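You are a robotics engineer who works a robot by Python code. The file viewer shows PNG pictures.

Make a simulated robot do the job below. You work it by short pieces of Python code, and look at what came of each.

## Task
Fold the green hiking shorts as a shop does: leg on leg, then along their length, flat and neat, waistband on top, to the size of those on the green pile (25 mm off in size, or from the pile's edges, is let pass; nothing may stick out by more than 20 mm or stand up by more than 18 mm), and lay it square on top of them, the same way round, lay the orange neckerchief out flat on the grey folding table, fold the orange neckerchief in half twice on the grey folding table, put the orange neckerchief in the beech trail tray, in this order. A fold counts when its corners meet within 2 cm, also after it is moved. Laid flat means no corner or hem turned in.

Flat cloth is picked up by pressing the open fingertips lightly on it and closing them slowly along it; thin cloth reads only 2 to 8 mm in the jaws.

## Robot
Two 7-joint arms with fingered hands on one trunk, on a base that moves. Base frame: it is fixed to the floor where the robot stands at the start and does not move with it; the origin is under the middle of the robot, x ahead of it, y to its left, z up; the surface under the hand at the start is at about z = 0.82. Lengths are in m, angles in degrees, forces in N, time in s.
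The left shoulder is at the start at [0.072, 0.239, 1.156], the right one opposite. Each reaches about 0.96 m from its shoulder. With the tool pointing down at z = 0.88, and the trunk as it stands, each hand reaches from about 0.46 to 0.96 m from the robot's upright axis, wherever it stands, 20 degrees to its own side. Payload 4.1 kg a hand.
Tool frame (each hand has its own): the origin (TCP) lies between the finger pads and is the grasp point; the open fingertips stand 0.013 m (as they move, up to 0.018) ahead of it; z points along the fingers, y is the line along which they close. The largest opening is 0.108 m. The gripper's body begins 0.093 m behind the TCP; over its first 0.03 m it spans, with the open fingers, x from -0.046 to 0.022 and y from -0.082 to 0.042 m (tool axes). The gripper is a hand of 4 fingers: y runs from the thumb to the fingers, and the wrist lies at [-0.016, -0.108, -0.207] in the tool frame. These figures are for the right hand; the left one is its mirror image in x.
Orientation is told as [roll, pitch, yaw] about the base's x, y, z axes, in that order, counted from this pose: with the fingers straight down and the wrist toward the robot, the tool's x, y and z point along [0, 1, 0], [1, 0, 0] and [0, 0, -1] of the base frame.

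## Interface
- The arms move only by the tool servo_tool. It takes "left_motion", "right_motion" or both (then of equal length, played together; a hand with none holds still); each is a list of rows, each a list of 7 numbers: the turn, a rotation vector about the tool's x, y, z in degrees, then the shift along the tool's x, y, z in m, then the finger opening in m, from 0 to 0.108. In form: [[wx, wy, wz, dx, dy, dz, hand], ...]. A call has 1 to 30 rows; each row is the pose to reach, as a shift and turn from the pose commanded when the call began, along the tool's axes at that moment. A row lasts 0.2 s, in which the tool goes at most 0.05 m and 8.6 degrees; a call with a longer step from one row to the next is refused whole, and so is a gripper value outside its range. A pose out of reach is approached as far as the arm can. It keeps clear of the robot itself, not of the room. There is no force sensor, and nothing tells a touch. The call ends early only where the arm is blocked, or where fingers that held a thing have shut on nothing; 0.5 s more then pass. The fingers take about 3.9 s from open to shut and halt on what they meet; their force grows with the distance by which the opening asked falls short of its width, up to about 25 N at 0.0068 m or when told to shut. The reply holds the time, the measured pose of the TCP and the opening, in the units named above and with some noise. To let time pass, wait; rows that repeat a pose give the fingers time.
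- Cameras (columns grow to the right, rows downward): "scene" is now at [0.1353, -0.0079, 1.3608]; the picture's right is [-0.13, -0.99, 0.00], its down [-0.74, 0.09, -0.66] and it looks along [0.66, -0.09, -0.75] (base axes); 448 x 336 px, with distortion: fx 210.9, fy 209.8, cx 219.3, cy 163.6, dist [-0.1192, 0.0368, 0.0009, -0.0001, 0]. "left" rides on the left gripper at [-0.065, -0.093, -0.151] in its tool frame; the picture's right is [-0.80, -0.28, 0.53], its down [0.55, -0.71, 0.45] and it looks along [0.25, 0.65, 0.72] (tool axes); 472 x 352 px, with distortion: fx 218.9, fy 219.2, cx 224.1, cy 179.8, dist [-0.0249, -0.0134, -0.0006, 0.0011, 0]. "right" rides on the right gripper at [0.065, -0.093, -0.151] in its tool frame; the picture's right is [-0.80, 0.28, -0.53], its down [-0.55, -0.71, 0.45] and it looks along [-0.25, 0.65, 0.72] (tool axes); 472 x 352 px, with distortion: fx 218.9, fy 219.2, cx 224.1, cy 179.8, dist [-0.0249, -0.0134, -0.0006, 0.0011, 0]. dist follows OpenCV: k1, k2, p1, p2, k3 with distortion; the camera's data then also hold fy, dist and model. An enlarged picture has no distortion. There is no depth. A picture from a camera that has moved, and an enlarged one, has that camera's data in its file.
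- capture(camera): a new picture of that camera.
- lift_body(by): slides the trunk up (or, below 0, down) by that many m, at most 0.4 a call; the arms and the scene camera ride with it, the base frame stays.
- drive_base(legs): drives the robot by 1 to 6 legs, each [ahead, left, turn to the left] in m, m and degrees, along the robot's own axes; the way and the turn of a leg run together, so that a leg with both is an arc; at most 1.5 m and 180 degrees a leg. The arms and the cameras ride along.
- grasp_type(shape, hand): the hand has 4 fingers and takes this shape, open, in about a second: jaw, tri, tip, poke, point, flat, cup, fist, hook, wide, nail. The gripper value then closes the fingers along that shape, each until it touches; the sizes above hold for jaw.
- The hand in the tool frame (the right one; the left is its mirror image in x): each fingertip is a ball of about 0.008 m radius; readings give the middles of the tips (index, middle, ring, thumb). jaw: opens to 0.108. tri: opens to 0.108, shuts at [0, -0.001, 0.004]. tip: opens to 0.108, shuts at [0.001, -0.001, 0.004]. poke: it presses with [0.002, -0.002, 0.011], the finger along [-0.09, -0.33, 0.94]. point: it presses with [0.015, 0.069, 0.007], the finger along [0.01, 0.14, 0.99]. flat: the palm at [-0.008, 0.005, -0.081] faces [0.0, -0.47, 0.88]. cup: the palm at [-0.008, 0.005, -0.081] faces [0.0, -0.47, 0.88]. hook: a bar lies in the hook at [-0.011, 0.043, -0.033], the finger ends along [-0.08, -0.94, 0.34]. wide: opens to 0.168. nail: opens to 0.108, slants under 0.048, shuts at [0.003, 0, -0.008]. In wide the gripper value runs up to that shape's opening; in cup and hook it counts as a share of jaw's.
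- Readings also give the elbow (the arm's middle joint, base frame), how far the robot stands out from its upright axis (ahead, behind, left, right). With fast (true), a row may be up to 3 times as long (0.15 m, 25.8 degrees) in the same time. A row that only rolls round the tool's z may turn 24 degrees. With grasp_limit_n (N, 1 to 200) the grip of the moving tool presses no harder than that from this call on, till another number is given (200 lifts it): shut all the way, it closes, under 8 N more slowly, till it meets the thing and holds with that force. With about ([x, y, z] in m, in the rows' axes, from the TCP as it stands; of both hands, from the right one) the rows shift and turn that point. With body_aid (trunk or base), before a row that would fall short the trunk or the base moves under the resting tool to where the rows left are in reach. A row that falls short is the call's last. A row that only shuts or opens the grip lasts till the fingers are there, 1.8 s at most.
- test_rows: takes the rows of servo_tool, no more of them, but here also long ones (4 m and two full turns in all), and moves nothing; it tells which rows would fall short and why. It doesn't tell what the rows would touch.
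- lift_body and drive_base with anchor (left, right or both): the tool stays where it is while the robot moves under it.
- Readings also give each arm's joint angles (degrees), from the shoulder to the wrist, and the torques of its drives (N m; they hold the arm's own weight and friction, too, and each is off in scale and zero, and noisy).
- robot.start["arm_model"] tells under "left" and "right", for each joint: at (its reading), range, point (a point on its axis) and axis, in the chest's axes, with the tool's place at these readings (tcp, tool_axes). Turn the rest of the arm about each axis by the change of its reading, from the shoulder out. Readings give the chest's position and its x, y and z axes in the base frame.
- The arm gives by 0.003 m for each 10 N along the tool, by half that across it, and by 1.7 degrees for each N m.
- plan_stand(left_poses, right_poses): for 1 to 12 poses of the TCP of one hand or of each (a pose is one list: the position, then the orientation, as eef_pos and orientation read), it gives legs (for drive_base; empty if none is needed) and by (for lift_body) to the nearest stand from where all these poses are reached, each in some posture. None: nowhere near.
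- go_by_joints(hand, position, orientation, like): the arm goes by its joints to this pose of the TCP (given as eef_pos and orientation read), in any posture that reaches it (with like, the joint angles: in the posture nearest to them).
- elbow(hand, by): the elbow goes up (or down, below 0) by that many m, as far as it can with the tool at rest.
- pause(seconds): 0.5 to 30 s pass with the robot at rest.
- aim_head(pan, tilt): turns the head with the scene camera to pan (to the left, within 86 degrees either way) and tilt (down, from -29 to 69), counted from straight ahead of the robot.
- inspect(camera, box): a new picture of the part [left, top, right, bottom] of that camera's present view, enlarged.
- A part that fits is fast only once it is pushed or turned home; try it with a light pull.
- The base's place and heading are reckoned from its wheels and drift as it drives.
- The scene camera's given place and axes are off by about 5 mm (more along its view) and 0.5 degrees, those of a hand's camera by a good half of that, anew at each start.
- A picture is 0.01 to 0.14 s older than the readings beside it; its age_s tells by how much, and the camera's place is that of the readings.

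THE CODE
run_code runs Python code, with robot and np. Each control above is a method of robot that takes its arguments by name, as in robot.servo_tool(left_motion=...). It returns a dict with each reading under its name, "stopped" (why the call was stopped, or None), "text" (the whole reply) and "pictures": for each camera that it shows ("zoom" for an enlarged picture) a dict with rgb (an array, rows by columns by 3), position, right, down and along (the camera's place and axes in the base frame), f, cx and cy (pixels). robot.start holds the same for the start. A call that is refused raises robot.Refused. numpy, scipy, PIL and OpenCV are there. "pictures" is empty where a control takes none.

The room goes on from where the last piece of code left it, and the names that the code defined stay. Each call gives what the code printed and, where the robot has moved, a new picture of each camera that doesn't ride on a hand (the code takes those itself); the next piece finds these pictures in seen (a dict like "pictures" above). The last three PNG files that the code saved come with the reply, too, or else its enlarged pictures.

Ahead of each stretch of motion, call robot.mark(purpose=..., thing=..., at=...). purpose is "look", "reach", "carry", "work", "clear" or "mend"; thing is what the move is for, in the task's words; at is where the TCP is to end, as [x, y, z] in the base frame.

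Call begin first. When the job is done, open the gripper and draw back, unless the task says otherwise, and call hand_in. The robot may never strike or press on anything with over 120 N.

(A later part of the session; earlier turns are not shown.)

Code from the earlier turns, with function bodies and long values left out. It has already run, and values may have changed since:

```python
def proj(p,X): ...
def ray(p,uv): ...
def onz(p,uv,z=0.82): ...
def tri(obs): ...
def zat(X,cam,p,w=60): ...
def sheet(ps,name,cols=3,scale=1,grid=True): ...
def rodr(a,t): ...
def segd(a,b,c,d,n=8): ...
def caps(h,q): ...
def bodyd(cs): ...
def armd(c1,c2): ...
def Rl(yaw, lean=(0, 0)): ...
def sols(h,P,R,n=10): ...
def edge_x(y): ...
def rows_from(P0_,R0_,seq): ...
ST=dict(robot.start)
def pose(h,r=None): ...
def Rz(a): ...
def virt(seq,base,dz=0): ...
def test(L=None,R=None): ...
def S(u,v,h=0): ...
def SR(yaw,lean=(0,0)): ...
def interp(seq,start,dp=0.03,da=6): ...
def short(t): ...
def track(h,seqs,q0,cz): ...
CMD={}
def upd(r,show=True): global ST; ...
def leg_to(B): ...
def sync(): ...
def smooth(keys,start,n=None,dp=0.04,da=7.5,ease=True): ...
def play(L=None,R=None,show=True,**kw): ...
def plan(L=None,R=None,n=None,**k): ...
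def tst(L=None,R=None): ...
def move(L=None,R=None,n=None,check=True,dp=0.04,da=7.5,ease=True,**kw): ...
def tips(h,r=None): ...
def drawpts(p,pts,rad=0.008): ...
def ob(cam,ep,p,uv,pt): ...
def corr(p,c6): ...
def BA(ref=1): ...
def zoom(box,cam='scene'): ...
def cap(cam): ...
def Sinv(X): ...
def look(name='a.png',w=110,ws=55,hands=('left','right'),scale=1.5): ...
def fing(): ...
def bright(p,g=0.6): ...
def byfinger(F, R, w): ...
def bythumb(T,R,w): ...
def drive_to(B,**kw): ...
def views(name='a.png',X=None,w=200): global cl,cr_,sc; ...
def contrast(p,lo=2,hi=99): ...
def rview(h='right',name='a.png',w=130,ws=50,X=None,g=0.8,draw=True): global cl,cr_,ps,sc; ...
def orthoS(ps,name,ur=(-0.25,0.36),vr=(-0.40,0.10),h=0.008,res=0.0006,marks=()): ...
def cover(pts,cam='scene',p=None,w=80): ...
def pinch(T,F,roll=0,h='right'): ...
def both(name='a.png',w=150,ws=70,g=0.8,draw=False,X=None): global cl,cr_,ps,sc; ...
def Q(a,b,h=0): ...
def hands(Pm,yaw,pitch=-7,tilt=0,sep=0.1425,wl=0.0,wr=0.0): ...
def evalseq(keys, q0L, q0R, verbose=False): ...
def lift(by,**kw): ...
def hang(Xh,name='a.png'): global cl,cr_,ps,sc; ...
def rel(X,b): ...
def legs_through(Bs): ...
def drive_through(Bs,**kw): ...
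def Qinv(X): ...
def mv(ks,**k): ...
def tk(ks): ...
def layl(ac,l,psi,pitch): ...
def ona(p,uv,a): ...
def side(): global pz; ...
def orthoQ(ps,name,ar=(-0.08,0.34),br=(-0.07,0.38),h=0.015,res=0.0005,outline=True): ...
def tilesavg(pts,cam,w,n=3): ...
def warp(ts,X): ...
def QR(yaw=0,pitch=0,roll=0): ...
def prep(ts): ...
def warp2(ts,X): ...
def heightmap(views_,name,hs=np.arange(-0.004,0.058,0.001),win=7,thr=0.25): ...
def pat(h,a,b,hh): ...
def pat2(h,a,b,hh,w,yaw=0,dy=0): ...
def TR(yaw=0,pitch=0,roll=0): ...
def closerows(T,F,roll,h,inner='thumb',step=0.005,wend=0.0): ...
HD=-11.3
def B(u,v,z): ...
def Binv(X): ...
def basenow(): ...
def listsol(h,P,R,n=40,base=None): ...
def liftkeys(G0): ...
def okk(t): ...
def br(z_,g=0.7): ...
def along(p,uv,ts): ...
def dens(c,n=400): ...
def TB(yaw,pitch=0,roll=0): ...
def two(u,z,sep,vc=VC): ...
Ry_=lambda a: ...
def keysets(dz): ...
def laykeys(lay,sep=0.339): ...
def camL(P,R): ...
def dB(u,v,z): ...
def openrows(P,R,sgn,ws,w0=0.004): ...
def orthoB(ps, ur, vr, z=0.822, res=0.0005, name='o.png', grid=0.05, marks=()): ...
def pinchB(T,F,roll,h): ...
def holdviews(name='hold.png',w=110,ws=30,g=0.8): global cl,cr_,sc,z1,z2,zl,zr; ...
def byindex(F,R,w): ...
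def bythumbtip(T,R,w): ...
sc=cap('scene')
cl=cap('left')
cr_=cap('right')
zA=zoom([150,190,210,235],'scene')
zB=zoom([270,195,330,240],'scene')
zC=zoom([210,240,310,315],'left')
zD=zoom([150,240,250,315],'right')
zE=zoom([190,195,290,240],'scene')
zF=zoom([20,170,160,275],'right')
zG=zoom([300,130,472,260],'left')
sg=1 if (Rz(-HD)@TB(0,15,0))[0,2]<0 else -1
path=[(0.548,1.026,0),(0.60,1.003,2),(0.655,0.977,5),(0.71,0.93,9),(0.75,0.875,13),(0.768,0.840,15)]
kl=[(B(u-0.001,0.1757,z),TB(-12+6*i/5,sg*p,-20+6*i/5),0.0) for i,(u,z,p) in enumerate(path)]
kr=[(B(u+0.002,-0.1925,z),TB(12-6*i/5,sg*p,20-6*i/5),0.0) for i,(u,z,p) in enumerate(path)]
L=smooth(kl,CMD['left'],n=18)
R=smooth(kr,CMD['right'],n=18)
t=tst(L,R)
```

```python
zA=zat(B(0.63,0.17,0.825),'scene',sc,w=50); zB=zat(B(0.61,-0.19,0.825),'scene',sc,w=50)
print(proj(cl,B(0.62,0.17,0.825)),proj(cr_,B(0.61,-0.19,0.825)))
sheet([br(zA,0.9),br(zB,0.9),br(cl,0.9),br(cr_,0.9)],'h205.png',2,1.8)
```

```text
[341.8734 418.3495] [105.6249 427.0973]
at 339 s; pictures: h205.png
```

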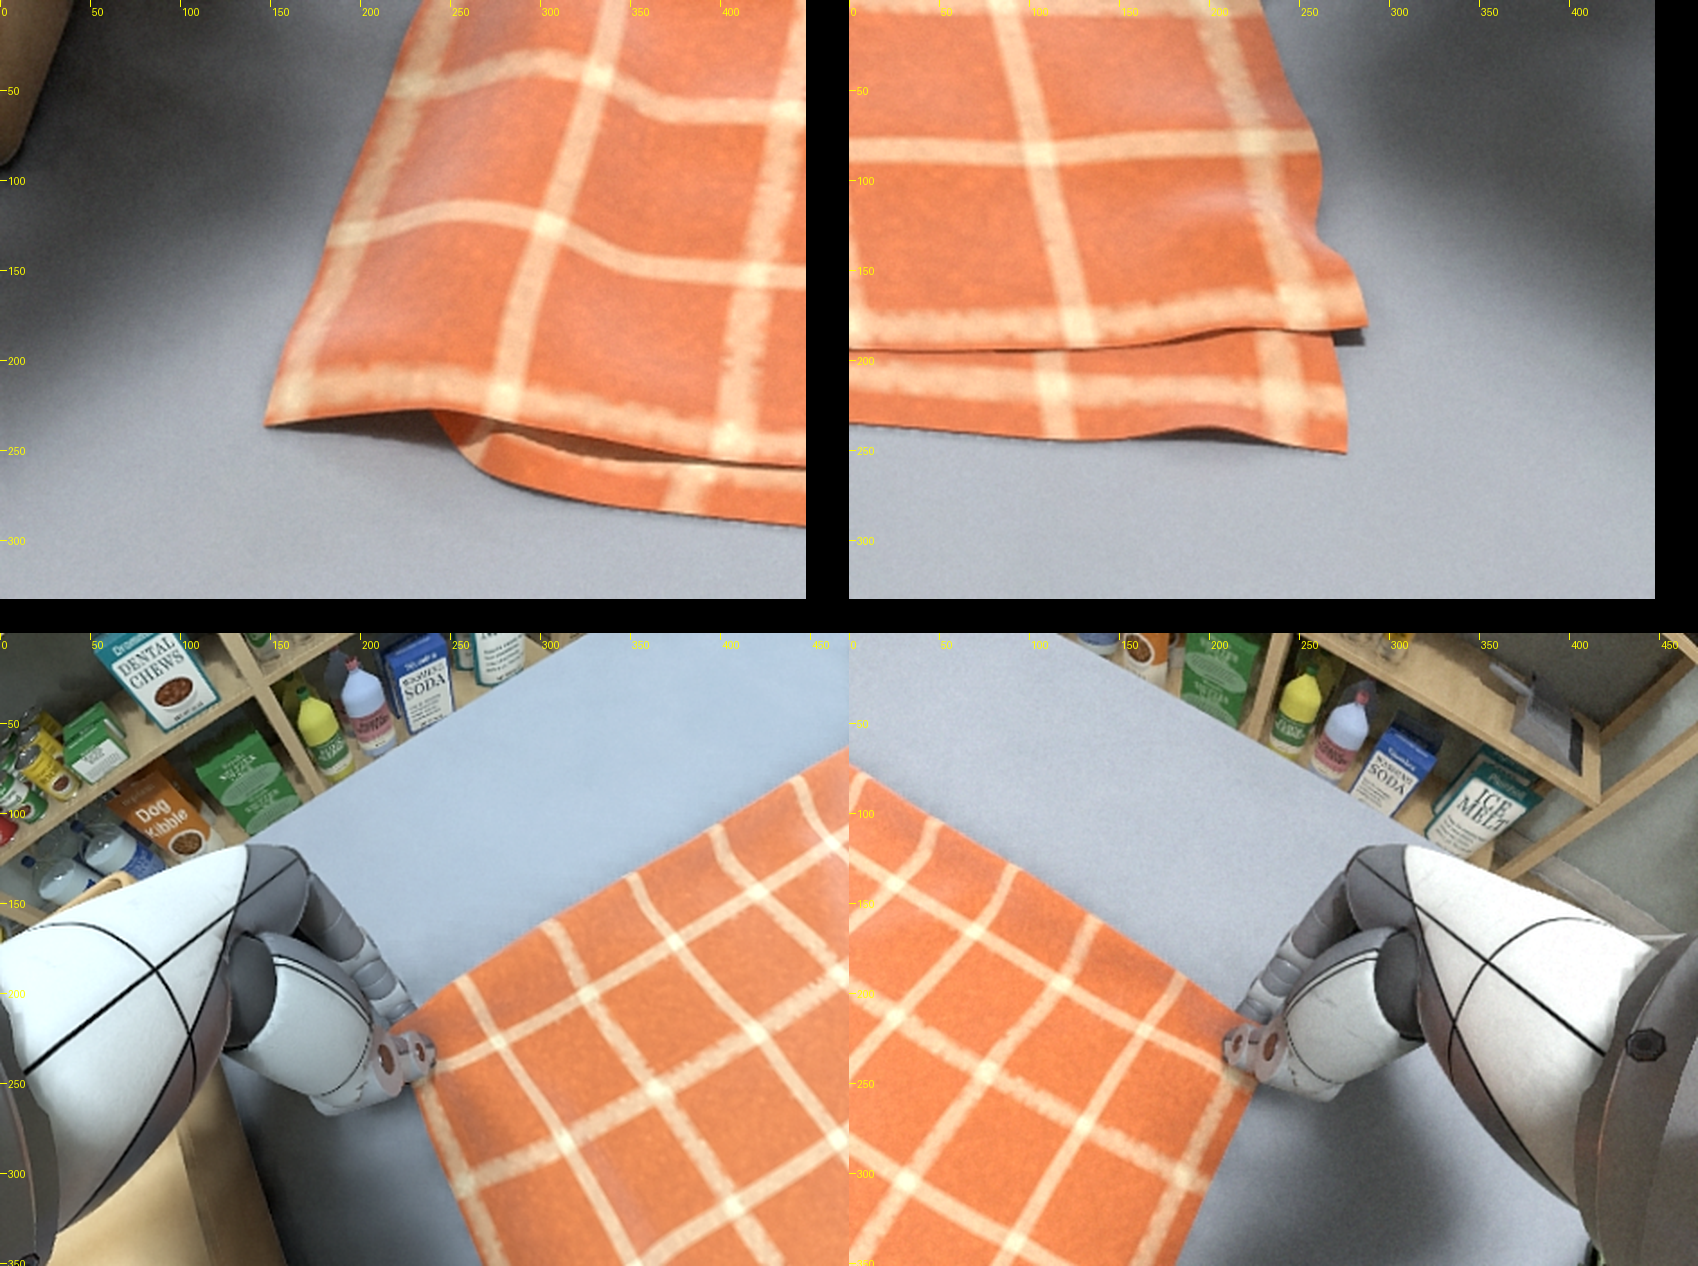

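```python
zA=zat(B(0.60,0.15,0.828),'scene',sc,w=20); zB=zat(B(0.765,0.18,0.835),'scene',sc,w=16)
zC=zat(B(0.72,0.17,0.83),'left',cl,w=150); 
print(proj(cr_,B(0.72,0.17,0.83)))
zD=zat(B(0.69,0.18,0.828),'scene',sc,w=40)
sheet([br(zA,0.8),br(zB,0.7),br(zC,0.9),br(zD,0.8)],'h206.png',2,1.8)
```

```text
[219124.1        95.6336]
at 339 s; pictures: h206.png
```

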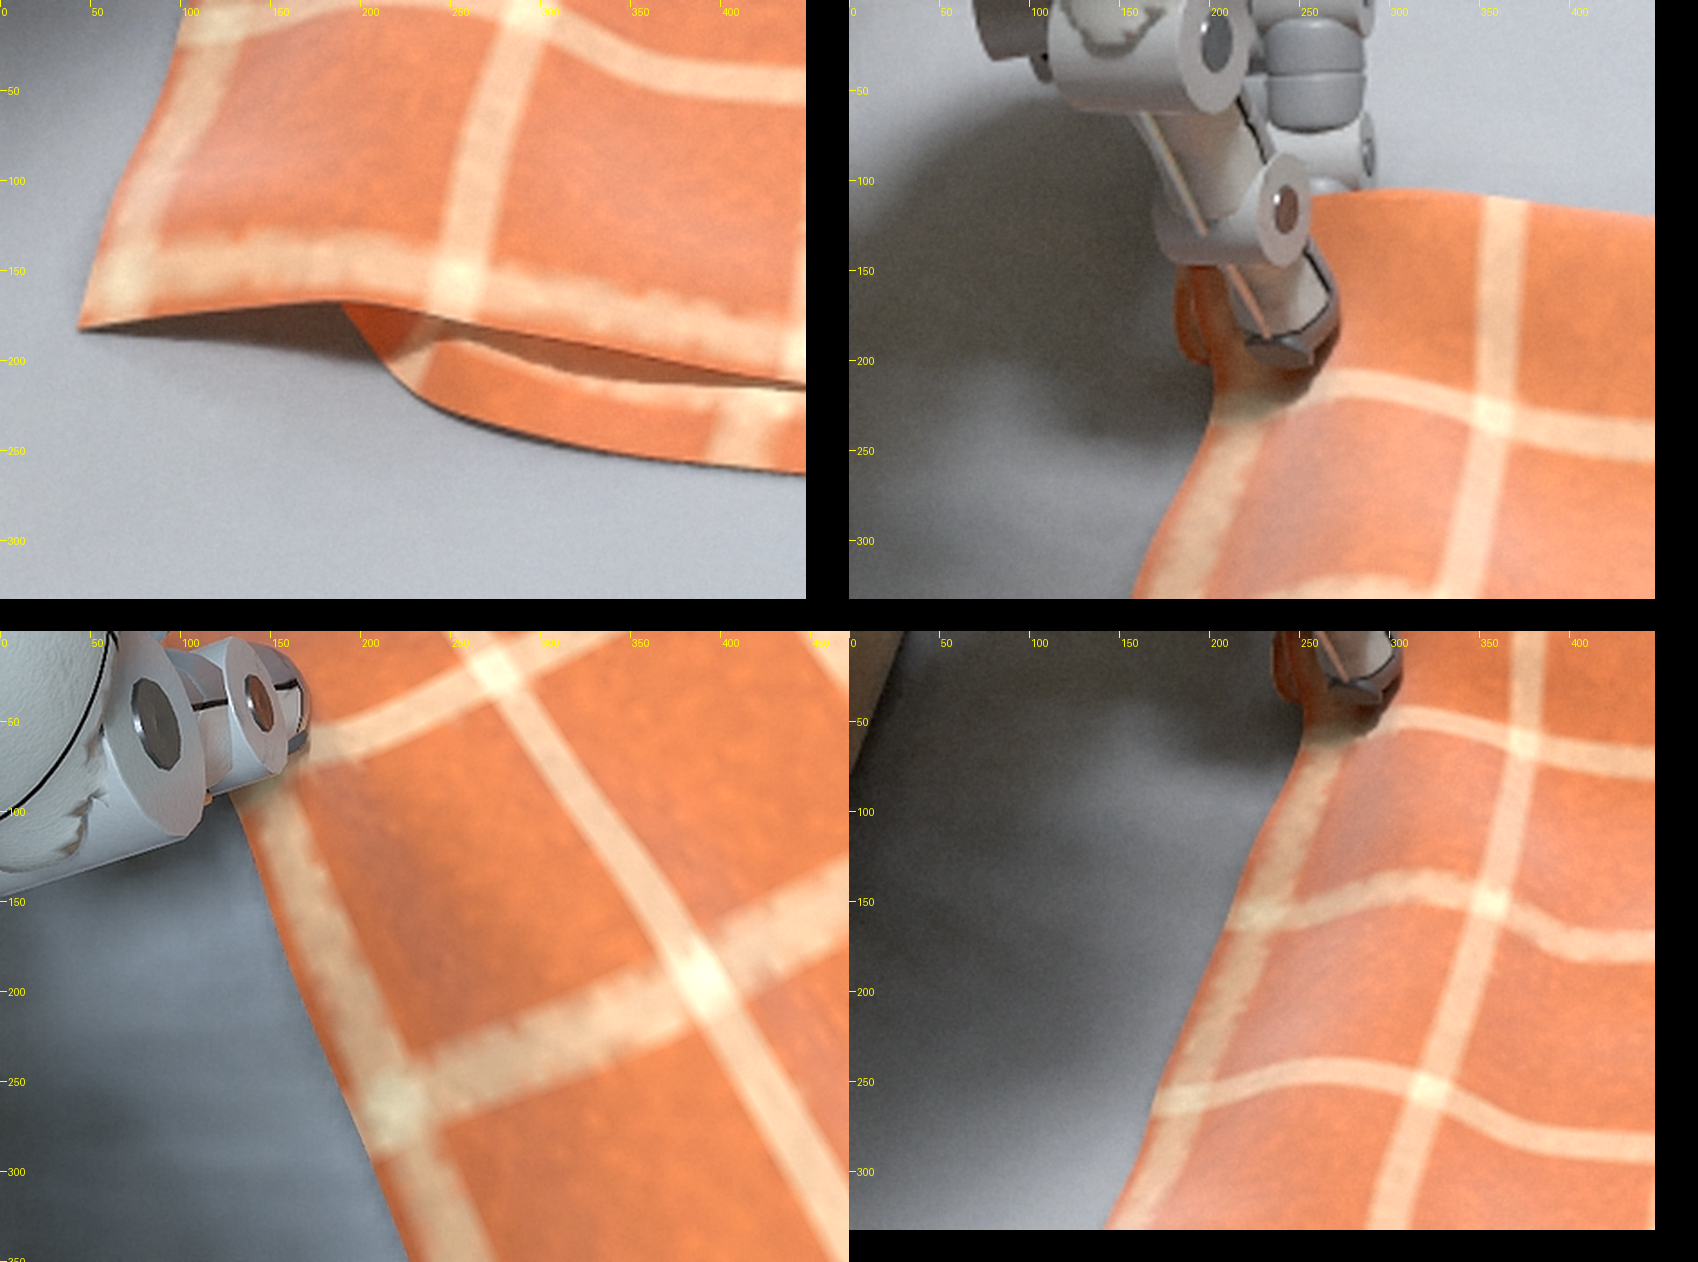

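```python
robot.mark(purpose='clear',thing='orange neckerchief',at=[float(x) for x in B(0.77,-0.2,0.90)])
seq={}
for h,s in (('left',1),('right',-1)):
    P,Rr,w=CMD[h]
    y=Rr[:,1].copy()
    rows=[]
    for w_,dz in ((0.012,0.0),(0.02,0.003),(0.028,0.006),(0.036,0.009),(0.044,0.014),(0.05,0.03),(0.05,0.055),(0.05,0.07)):
        yh=np.array([y[0],y[1],0]); yh/=np.linalg.norm(yh)
        rows.append((P+yh*(w_-0.005)/2+np.array([0,0,dz]),Rr,w_))
    seq[h]=rows
for h in seq:
    for p,Rr,w in seq[h]:
        idx=p+Rr@np.array([0,(w+0.0135)/2,0.003]); th=p+Rr@np.array([0,-(w+0.0135)/2,0.003])
        print(h,Binv(th).round(3),Binv(idx).round(3))
t=tst(seq['left'],seq['right']); print(t)
if okk(t):
    r=play(seq['left'],seq['right'])
    sc=cap('scene'); cl=cap('left'); cr_=cap('right')
    zs=[zoom([165,160,245,220],'scene'),zoom([230,165,310,225],'scene')]
    orthoB(zs,(0.5,0.87),(-0.27,0.27),z=0.824,res=0.0004,name='o207.png')
    sheet([br(zs[0],0.9),br(zs[1],0.9),br(cl,0.9),br(cr_,0.9)],'h207.png',2,1.8)
```

```text
left [0.757 0.176 0.84 ] [0.782 0.173 0.834]
left [0.758 0.176 0.845] [0.79  0.173 0.836]
left [0.758 0.176 0.849] [0.798 0.172 0.838]
left [0.758 0.176 0.853] [0.805 0.171 0.84 ]
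left [0.758 0.176 0.859] [0.813 0.17  0.844]
left [0.758 0.176 0.875] [0.819 0.169 0.859]
left [0.758 0.176 0.9  ] [0.819 0.169 0.884]
left [0.758 0.176 0.915] [0.819 0.169 0.899]
right [ 0.76  -0.193  0.84 ] [ 0.785 -0.19   0.834]
right [ 0.761 -0.193  0.845] [ 0.793 -0.189  0.836]
right [ 0.761 -0.193  0.849] [ 0.801 -0.189  0.838]
right [ 0.761 -0.193  0.853] [ 0.808 -0.188  0.84 ]
right [ 0.761 -0.193  0.859] [ 0.816 -0.187  0.844]
right [ 0.761 -0.193  0.875] [ 0.822 -0.186  0.859]
right [ 0.761 -0.193  0.9  ] [ 0.822 -0.186  0.884]
right [ 0.761 -0.193  0.915] [ 0.822 -0.186  0.899]
every row is in reach
t 341.2 stopped None base [0.0597, 0.3012, -11.3] chest [0.0638, 0.3022, 1.1593]
  left [0.8694, 0.3159, 0.9091] [-14.1, 14.9, -17.5] w 0.0492 q [61.9, 33.4, -37.9, 71.9, 59.2, -80.9, 37.6]
  right [0.7989, -0.0413, 0.9092] [14.2, 15.3, -5.5] w 0.0465 q [74.8, 45.7, -68.9, 73.0, 82.0, -62.4, 42.9]
  err left [ 0.0017 -0.0006 -0.0009] [-0.1 -0.1 -0.2]
  err right [-0.0006 -0.0008 -0.0008] [ 0.2  0.3 -0.3]
["left joints allow a turn about the tool's z of: [50.0, -70.0]", "right joints allow a turn about the tool's z of: [70.0, -50.0]"]
at 341 s; pictures: scene, o207.png, h207.png
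```

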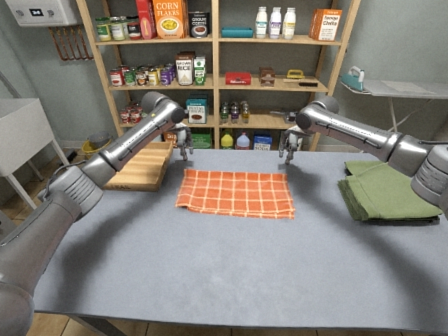

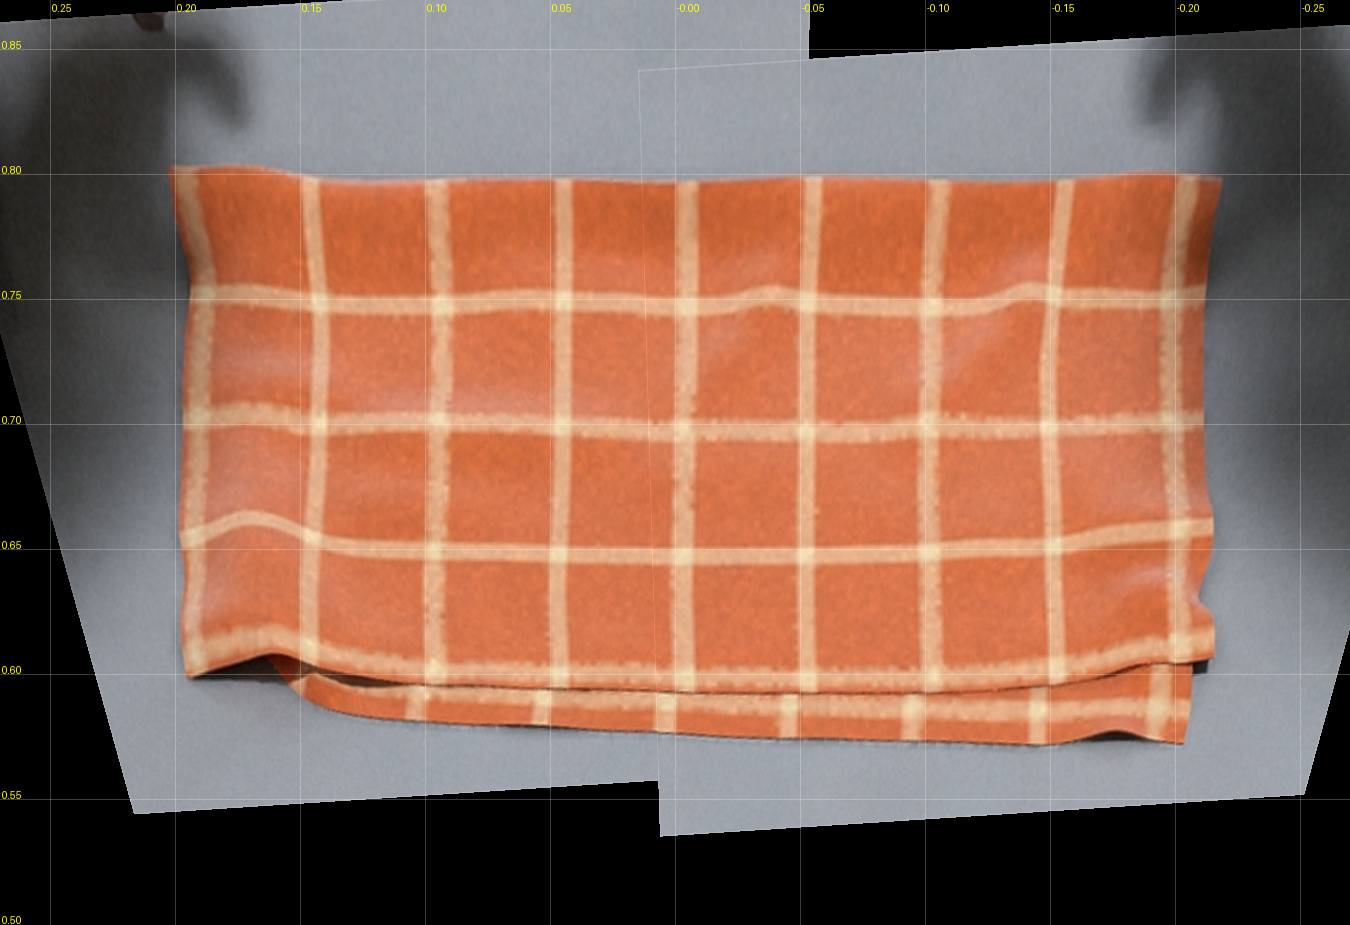

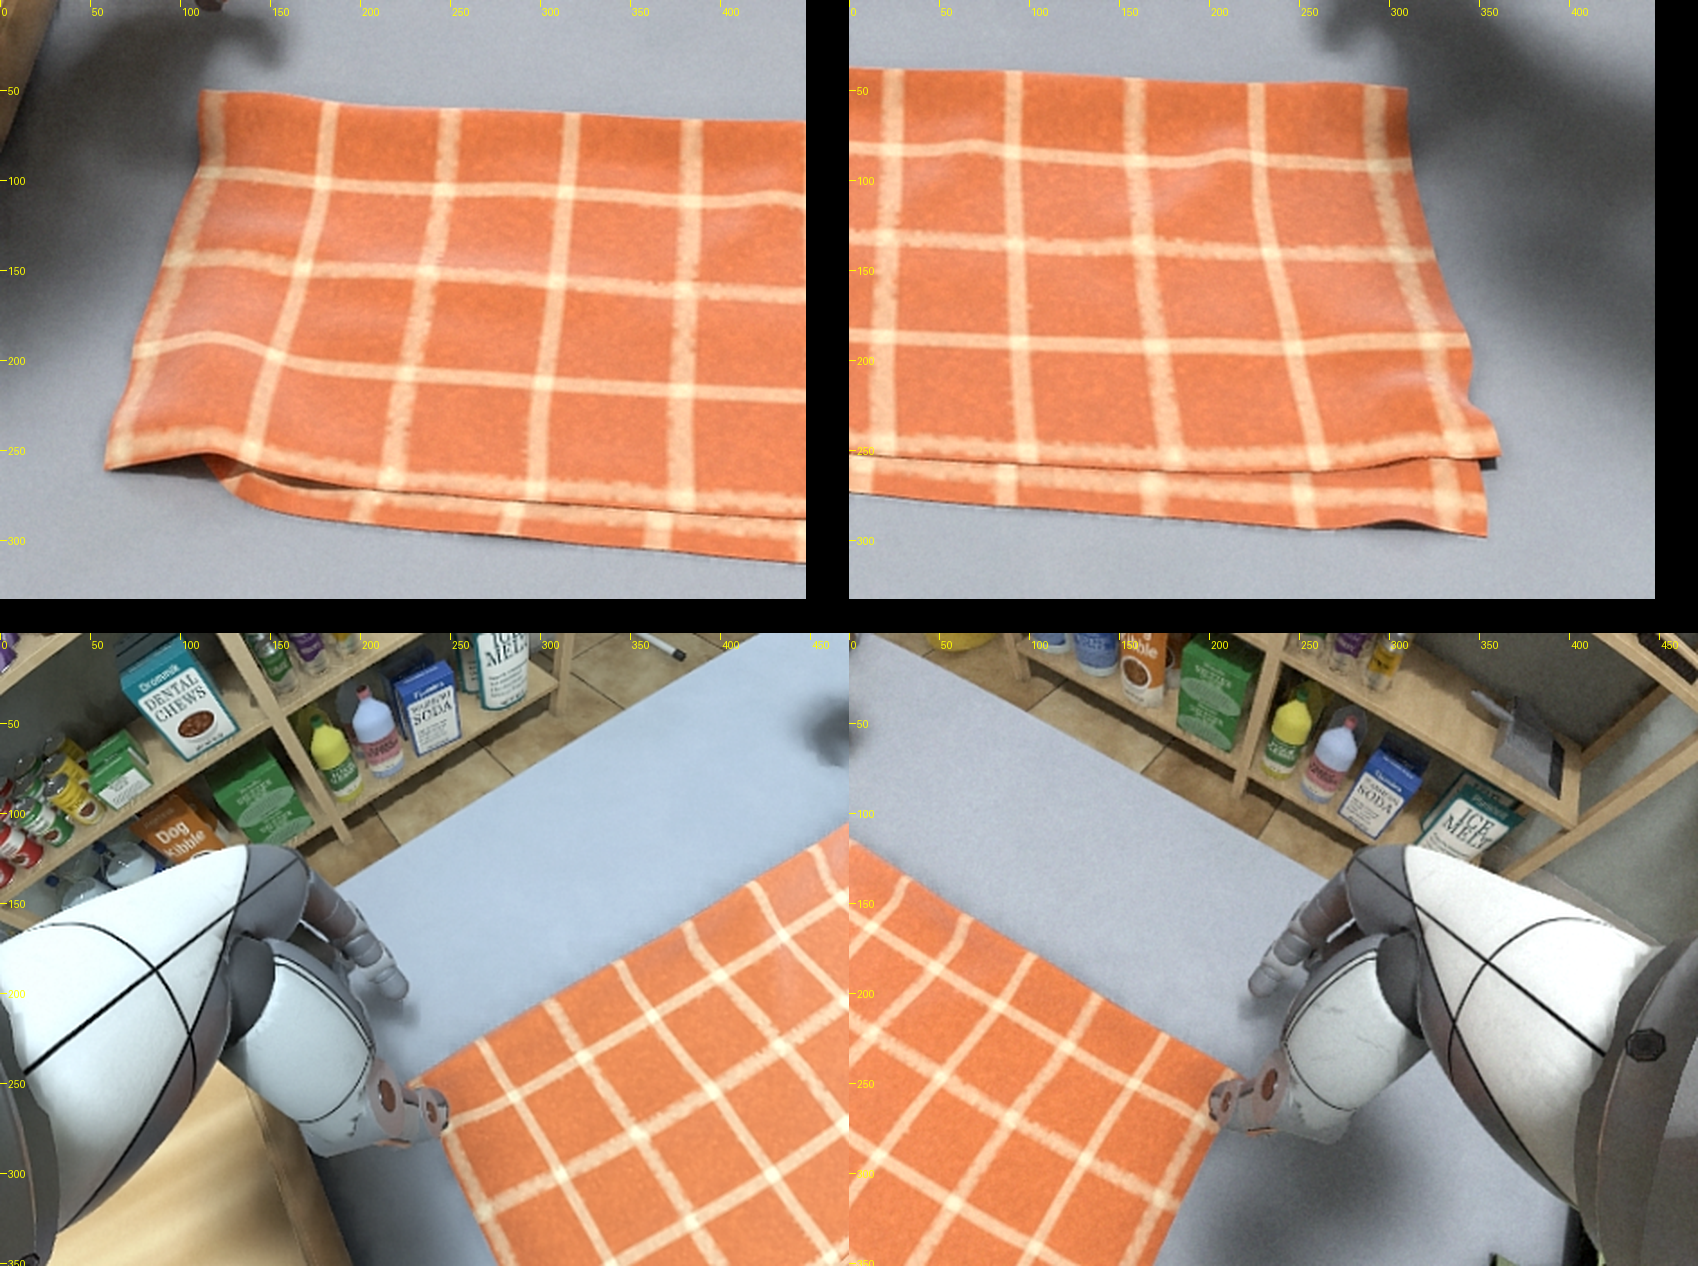

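```python
def thumbpose(T,Rr,w,h):
    sx=1 if h=='right' else -1
    return (np.array(T,float)-Rr@np.array([-0.002*sx,-(w+0.0135)/2,0.003]),Rr,w)
r0=ST if isinstance(ST,dict) else None
print([k for k in r0.keys()] if r0 else None)
for h in ('left','right'): print(h,[Binv(x).round(4) for x in tips(h)], Binv(pose(h)[0]).round(4))
```

```text
['stopped', 'text', 'clock', 'left_eef_pos', 'left_orientation', 'left_width', 'left_shape', 'left_fingertips', 'left_joint angles', 'left_joint torques', 'left_elbow', 'right_eef_pos', 'right_orientation', 'right_width', 'right_shape', 'right_fingertips', 'right_joint angles', 'right_joint torques', 'right_elbow', "left joints allow a turn about the tool's z of", "right joints allow a turn about the tool's z of", 'trunk travel left (down, up)', 'robot x, y, heading', 'stands out', 'chest position', 'chest axes', 'head pan, tilt', 'pictures']
left [array([0.8202, 0.1693, 0.8978]), array([0.8013, 0.1948, 0.955 ]), array([0.8006, 0.2126, 0.9619]), array([0.7586, 0.1796, 0.9144])] [0.7911 0.1731 0.9091]
right [array([ 0.8214, -0.1864,  0.8959]), array([ 0.802 , -0.2116,  0.9556]), array([ 0.8028, -0.2308,  0.9607]), array([ 0.7601, -0.1964,  0.9143])] [ 0.792  -0.191   0.9092]
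at 341 s; pictures: none, as the robot has not moved
```

```python
TT={h:np.array(ST[h+'_fingertips'][3]) for h in('left','right')}; print(TT, ST['left_fingertips'][0], ST['right_fingertips'][0])
def thp(T,Rr,h,w=0.05): return (B(*T)-Rr@TT[h],Rr,w)
RL=TB(18,6,-6); RR=TB(-18,6,6)
gl=thp((0.611,0.187,0.852),RL,'left'); gr=thp((0.611,-0.211,0.852),RR,'right')
ml=thp((0.66,0.185,0.89),TB(8,0,-9),'left'); mr=thp((0.66,-0.205,0.89),TB(-8,0,9),'right')
L=smooth([ml,gl],CMD['left'],n=9); R=smooth([mr,gr],CMD['right'],n=9)
t=tst(L,R); print(t)
if okk(t):
    robot.mark(purpose='mend',thing='orange neckerchief',at=[float(x) for x in gr[0]])
    r=play(L,R)
    for h in ('left','right'): print(h,[Binv(x).round(4) for x in tips(h)])
    sc=cap('scene'); cl=cap('left'); cr_=cap('right')
    zl=zat(B(0.605,0.18,0.825),'left',cl,w=130); zr=zat(B(0.605,-0.205,0.825),'right',cr_,w=130)
    z1=zat(B(0.605,0.18,0.825),'scene',sc,w=36); z2=zat(B(0.605,-0.205,0.825),'scene',sc,w=36)
    sheet([br(zl,0.85),br(zr,0.85),br(z1,0.85),br(z2,0.85)],'h208.png',2,1.8)
```

```text
{'left': array([ 0.0037, -0.0333,  0.0026]), 'right': array([-0.003 , -0.0325,  0.003 ])} [0.0002, 0.0312, 0.0034] [0.0004, 0.0322, 0.0052]
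every row is in reach
t 343.5 stopped None base [0.0597, 0.3012, -11.3] chest [0.0619, 0.3022, 1.1601]
  left [0.73, 0.3648, 0.8576] [-6.0, -6.1, 6.7] w 0.0495 q [36.1, 39.9, -45.0, 118.0, 14.1, -92.8, 78.5]
  right [0.6455, -0.0394, 0.8578] [6.0, -5.8, -29.5] w 0.0469 q [57.3, 60.5, -76.6, 121.6, 25.0, -77.6, 104.4]
  err left [ 0.0015 -0.0005 -0.0008] [ 0.  -0.1 -0. ]
  err right [-0.0012 -0.0006 -0.0009] [ 0.1  0.2 -0.2]
["left joints allow a turn about the tool's z of: [260.0, -30.0]", "right joints allow a turn about the tool's z of: [80.0, -70.0]"]
left [array([0.6747, 0.2033, 0.8575]), array([0.6309, 0.2059, 0.906 ]), array([0.6209, 0.2201, 0.9139]), array([0.6126, 0.1868, 0.8511])]
right [array([ 0.6724, -0.2285,  0.856 ]), array([ 0.6275, -0.23  ,  0.9065]), array([ 0.6188, -0.2465,  0.9135]), array([ 0.6099, -0.2118,  0.8512])]
at 344 s; pictures: scene, h208.png
```

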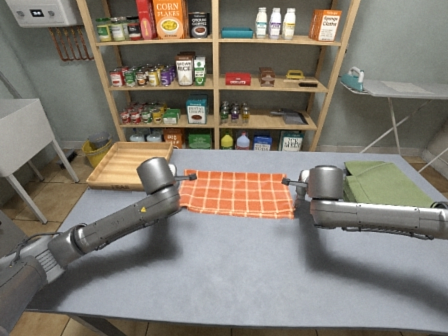

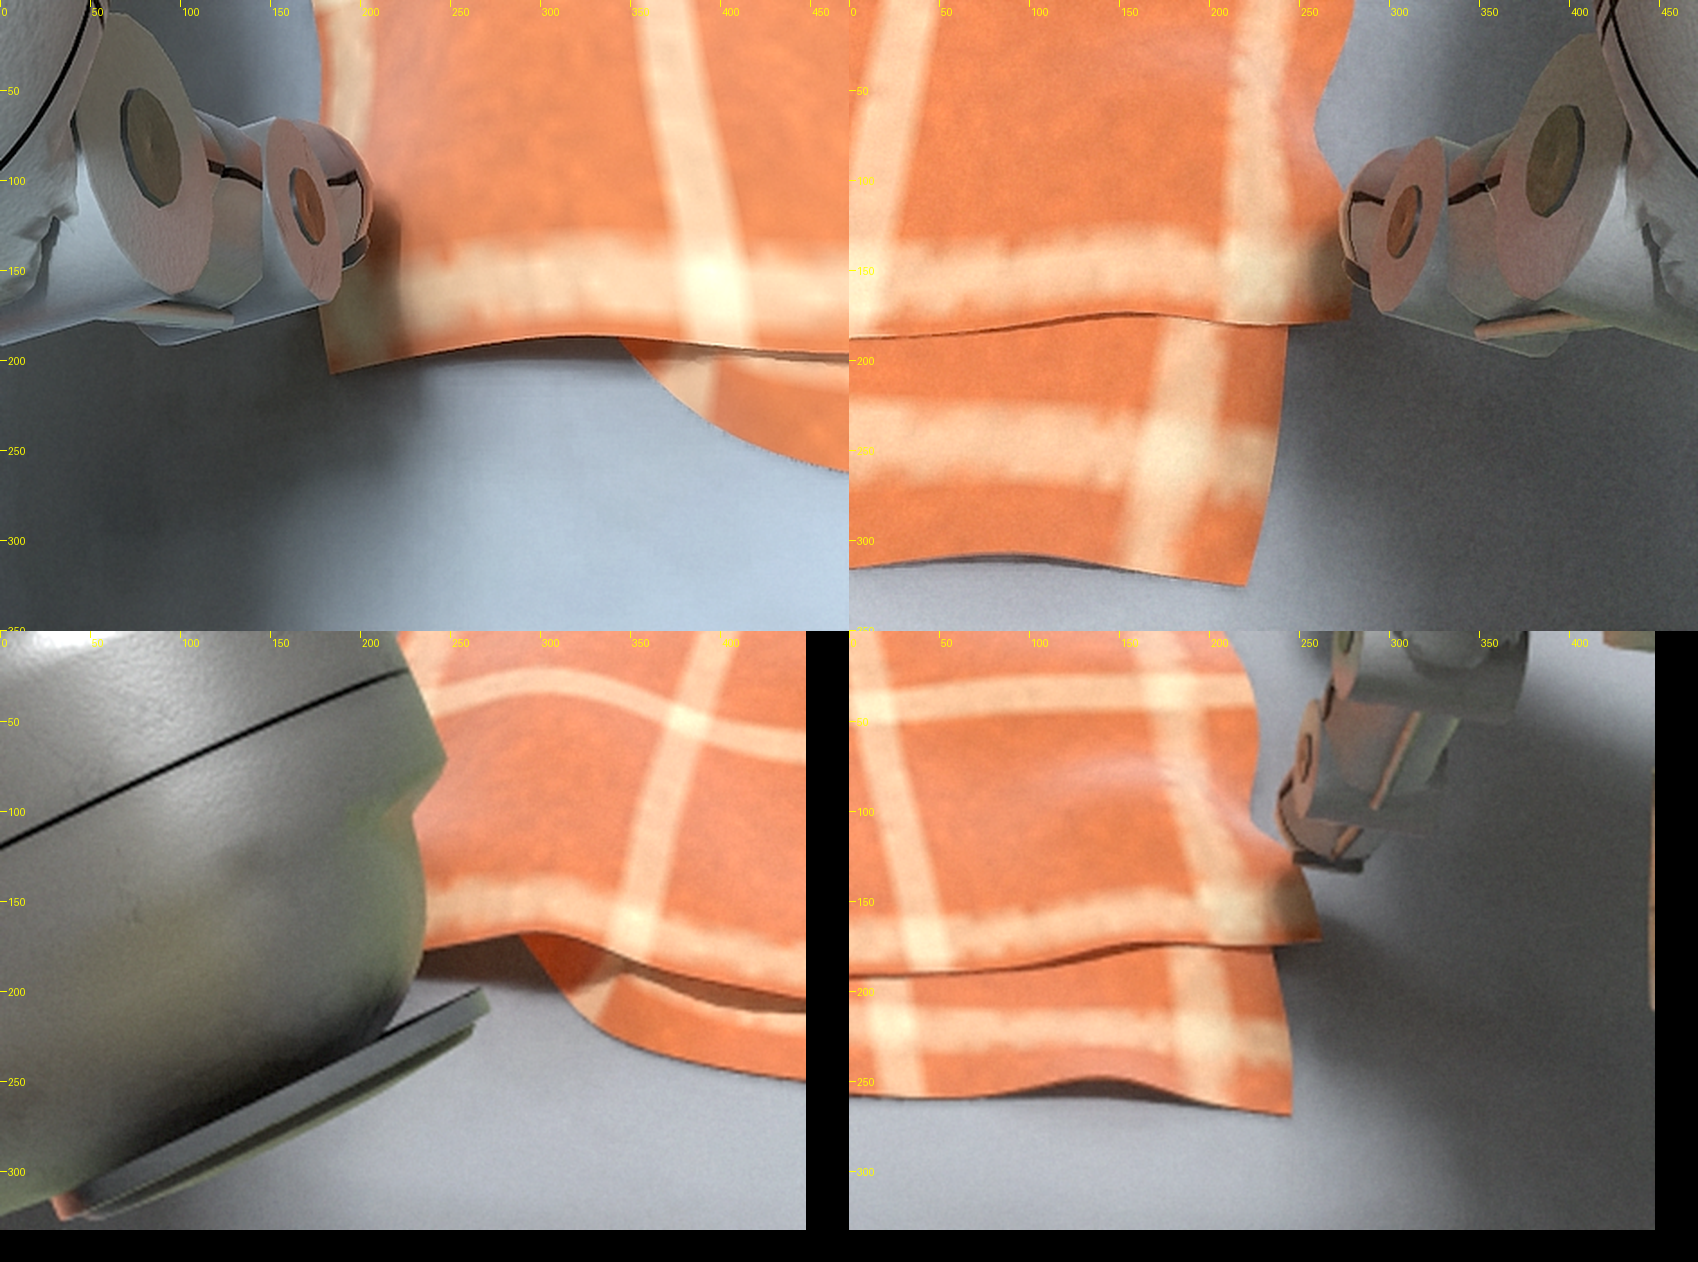

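```python
for nm,a,b in (('top R',(278,176),(261,172)),('low R',(220,325),(245,268)),('top stripe',(226,157),(217,157)),('low stripe',(184,252),(194,223))):
    X,e=tri([(zr,np.array(a)),(z2,np.array(b))]); print(nm,Binv(X).round(4),e)
for uv in ((220,325),(236,250),(243,181)): print('low edge',Binv(onz(zr,np.array(uv),0.8215)).round(4))
for uv in ((220,325),): print('low c z2',Binv(onz(z2,np.array((245,268)),0.8215)).round(4),Binv(onz(z2,np.array((234,174)),0.8215)).round(4))
print('top L',Binv(onz(zl,np.array((183,208)),0.8215)).round(4))
for h,p in (('right',zr),('right',z2),('left',zl)):
    T=tips(h)[3]; d=np.linalg.norm(T-np.array(p['position'])); print(h,proj(p,T).round(1),'r px',round(0.008*p['f']/d,1))
```

```text
top R [ 0.6056 -0.2143  0.8251] [array([ 0.9, -0. ]), array([-0.8,  0.2])]
low R [ 0.5754 -0.204   0.8207] [array([2.6, 0.1]), array([-2.1,  0.2])]
top stripe [ 0.6078 -0.2009  0.8279] [array([4.9, 0.4]), array([-4.2,  0.4])]
low stripe [ 0.5885 -0.1932  0.8226] [array([-1.1, -0.1]), array([ 0.9, -0. ])]
low edge [ 0.5753 -0.2032  0.8215]
low edge [ 0.5898 -0.2058  0.8215]
low edge [ 0.6047 -0.2066  0.8215]
low c z2 [ 0.5748 -0.2043  0.8215] [ 0.6075 -0.2081  0.8215]
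top L [0.5997 0.1945 0.8215]
right [315.9 122.1] r px 34.0
right [268.5  99.4] r px 26.4
left [158.1 107.4] r px 34.8
at 344 s; pictures: none, as the robot has not moved
```

```python
L=[];R=[]
for z in (0.841,0.833,0.8288,0.8288):
    L.append(thp((0.610,0.1875,z),RL,'left')); R.append(thp((0.612,-0.211,z),RR,'right'))
for s in (0.15,0.4,0.68,0.9,1.0):
    L.append(thp((0.610-0.011*s,0.1875+0.004*s,0.8288),RL,'left')); R.append(thp((0.612-0.030*s,-0.211+0.002*s,0.8288),RR,'right'))
t=tst(L,R); print(t)
def cornerviews(name,Xl,Xr,w=130,ws=36):
    global sc,cl,cr_,zl,zr,z1,z2
    sc=cap('scene'); cl=cap('left'); cr_=cap('right')
    zl=zat(Xl,'left',cl,w=w); zr=zat(Xr,'right',cr_,w=w)
    z1=zat(Xl,'scene',sc,w=ws); z2=zat(Xr,'scene',sc,w=ws)
    sheet([br(zl,0.85),br(zr,0.85),br(z1,0.85),br(z2,0.85)],name,2,1.8)
if okk(t):
    robot.mark(purpose='mend',thing='orange neckerchief',at=[float(x) for x in R[-1][0]])
    r=play(L,R)
    for h in ('left','right'): print(h,[Binv(x).round(4) for x in tips(h)][3])
    cornerviews('h209.png',B(0.60,0.17,0.825),B(0.59,-0.195,0.825))
    zs=[zoom([165,160,245,220],'scene'),zoom([230,165,310,225],'scene')]
    orthoB(zs,(0.5,0.87),(-0.27,0.27),z=0.824,res=0.0004,name='o209.png')
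```

```text
every row is in reach
t 345.8 stopped None base [0.0597, 0.3012, -11.3] chest [0.0611, 0.3026, 1.1593]
  left [0.7191, 0.3712, 0.8361] [-6.2, -5.9, 6.6] w 0.0508 q [33.5, 40.7, -46.2, 118.5, 12.3, -90.8, 79.5]
  right [0.6174, -0.0311, 0.8365] [6.0, -5.7, -29.4] w 0.0495 q [53.3, 60.5, -77.1, 124.8, 20.6, -79.3, 106.4]
  err left [ 0.0015 -0.0009  0.0009] [-0.2  0.1 -0.1]
  err right [-0.0013  0.      0.001 ] [ 0.1  0.3 -0.1]
["left joints allow a turn about the tool's z of: [260.0, -30.0]", "right joints allow a turn about the tool's z of: [70.0, -360.0]"]
left [0.6022 0.1901 0.8313]
right [ 0.5807 -0.2092  0.83  ]
at 346 s; pictures: scene, h209.png, o209.png
```

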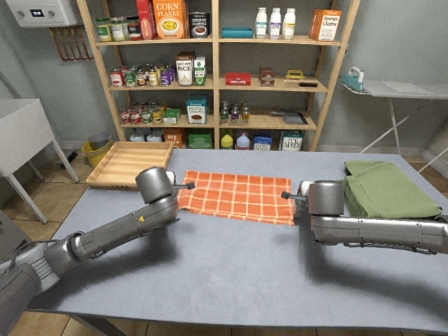

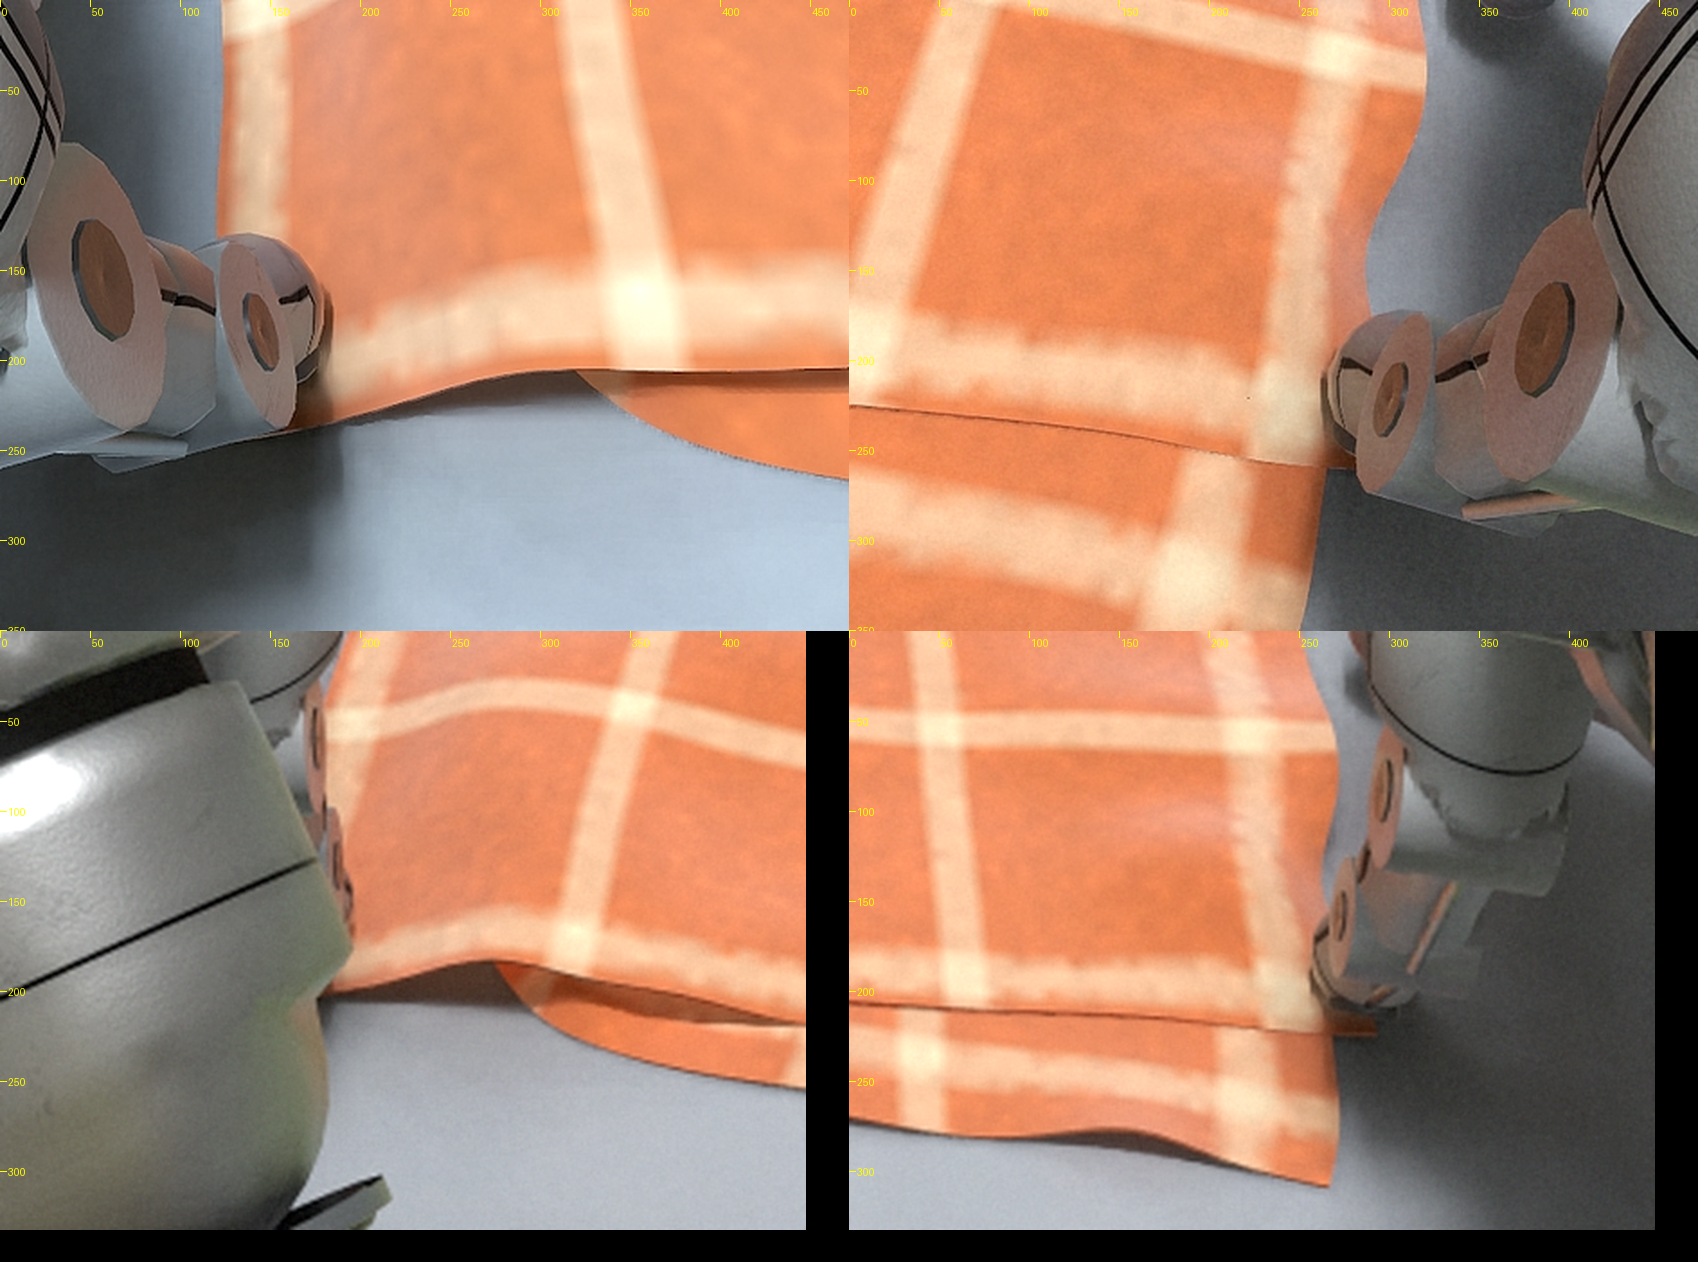

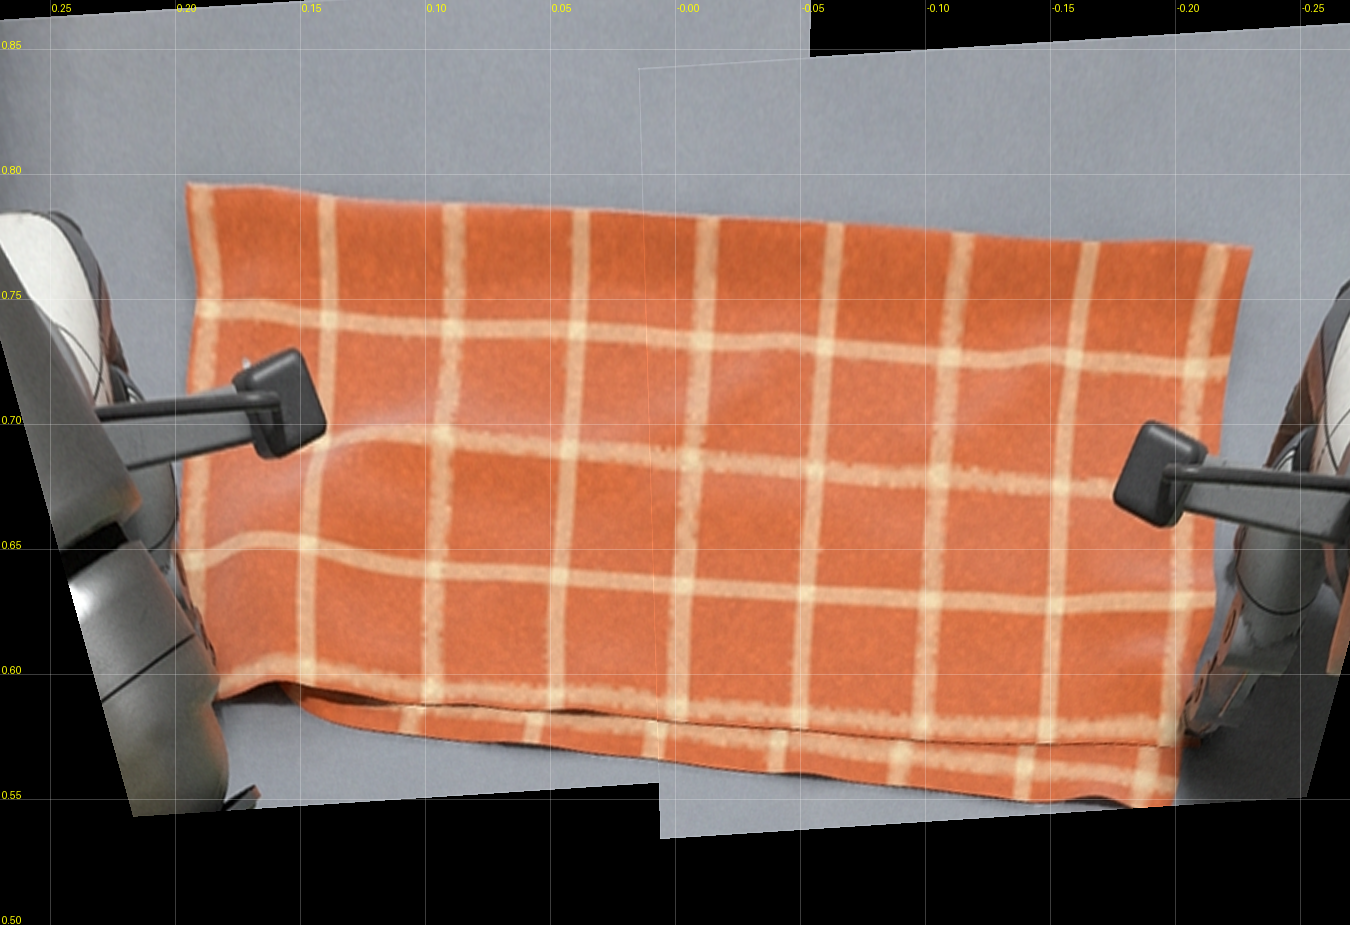

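```python
zr2=zat(B(0.63,-0.205,0.825),'right',cr_,w=170); zl2=zat(B(0.63,0.18,0.825),'left',cl,w=170)
zr3=zat(B(0.72,-0.215,0.825),'right',cr_,w=120); zl3=zat(B(0.70,0.19,0.825),'left',cl,w=120)
sheet([br(zl2,0.85),br(zr2,0.85),br(zl3,0.85),br(zr3,0.85)],'h210.png',2,1.8)
orthoB([cr_],(0.53,0.80),(-0.28,-0.12),z=0.824,res=0.00025,name='o210r.png',grid=0.01)
orthoB([cl],(0.55,0.82),(0.10,0.26),z=0.824,res=0.00025,name='o210l.png',grid=0.01)
```

```text
at 346 s; pictures: h210.png, o210r.png, o210l.png
```

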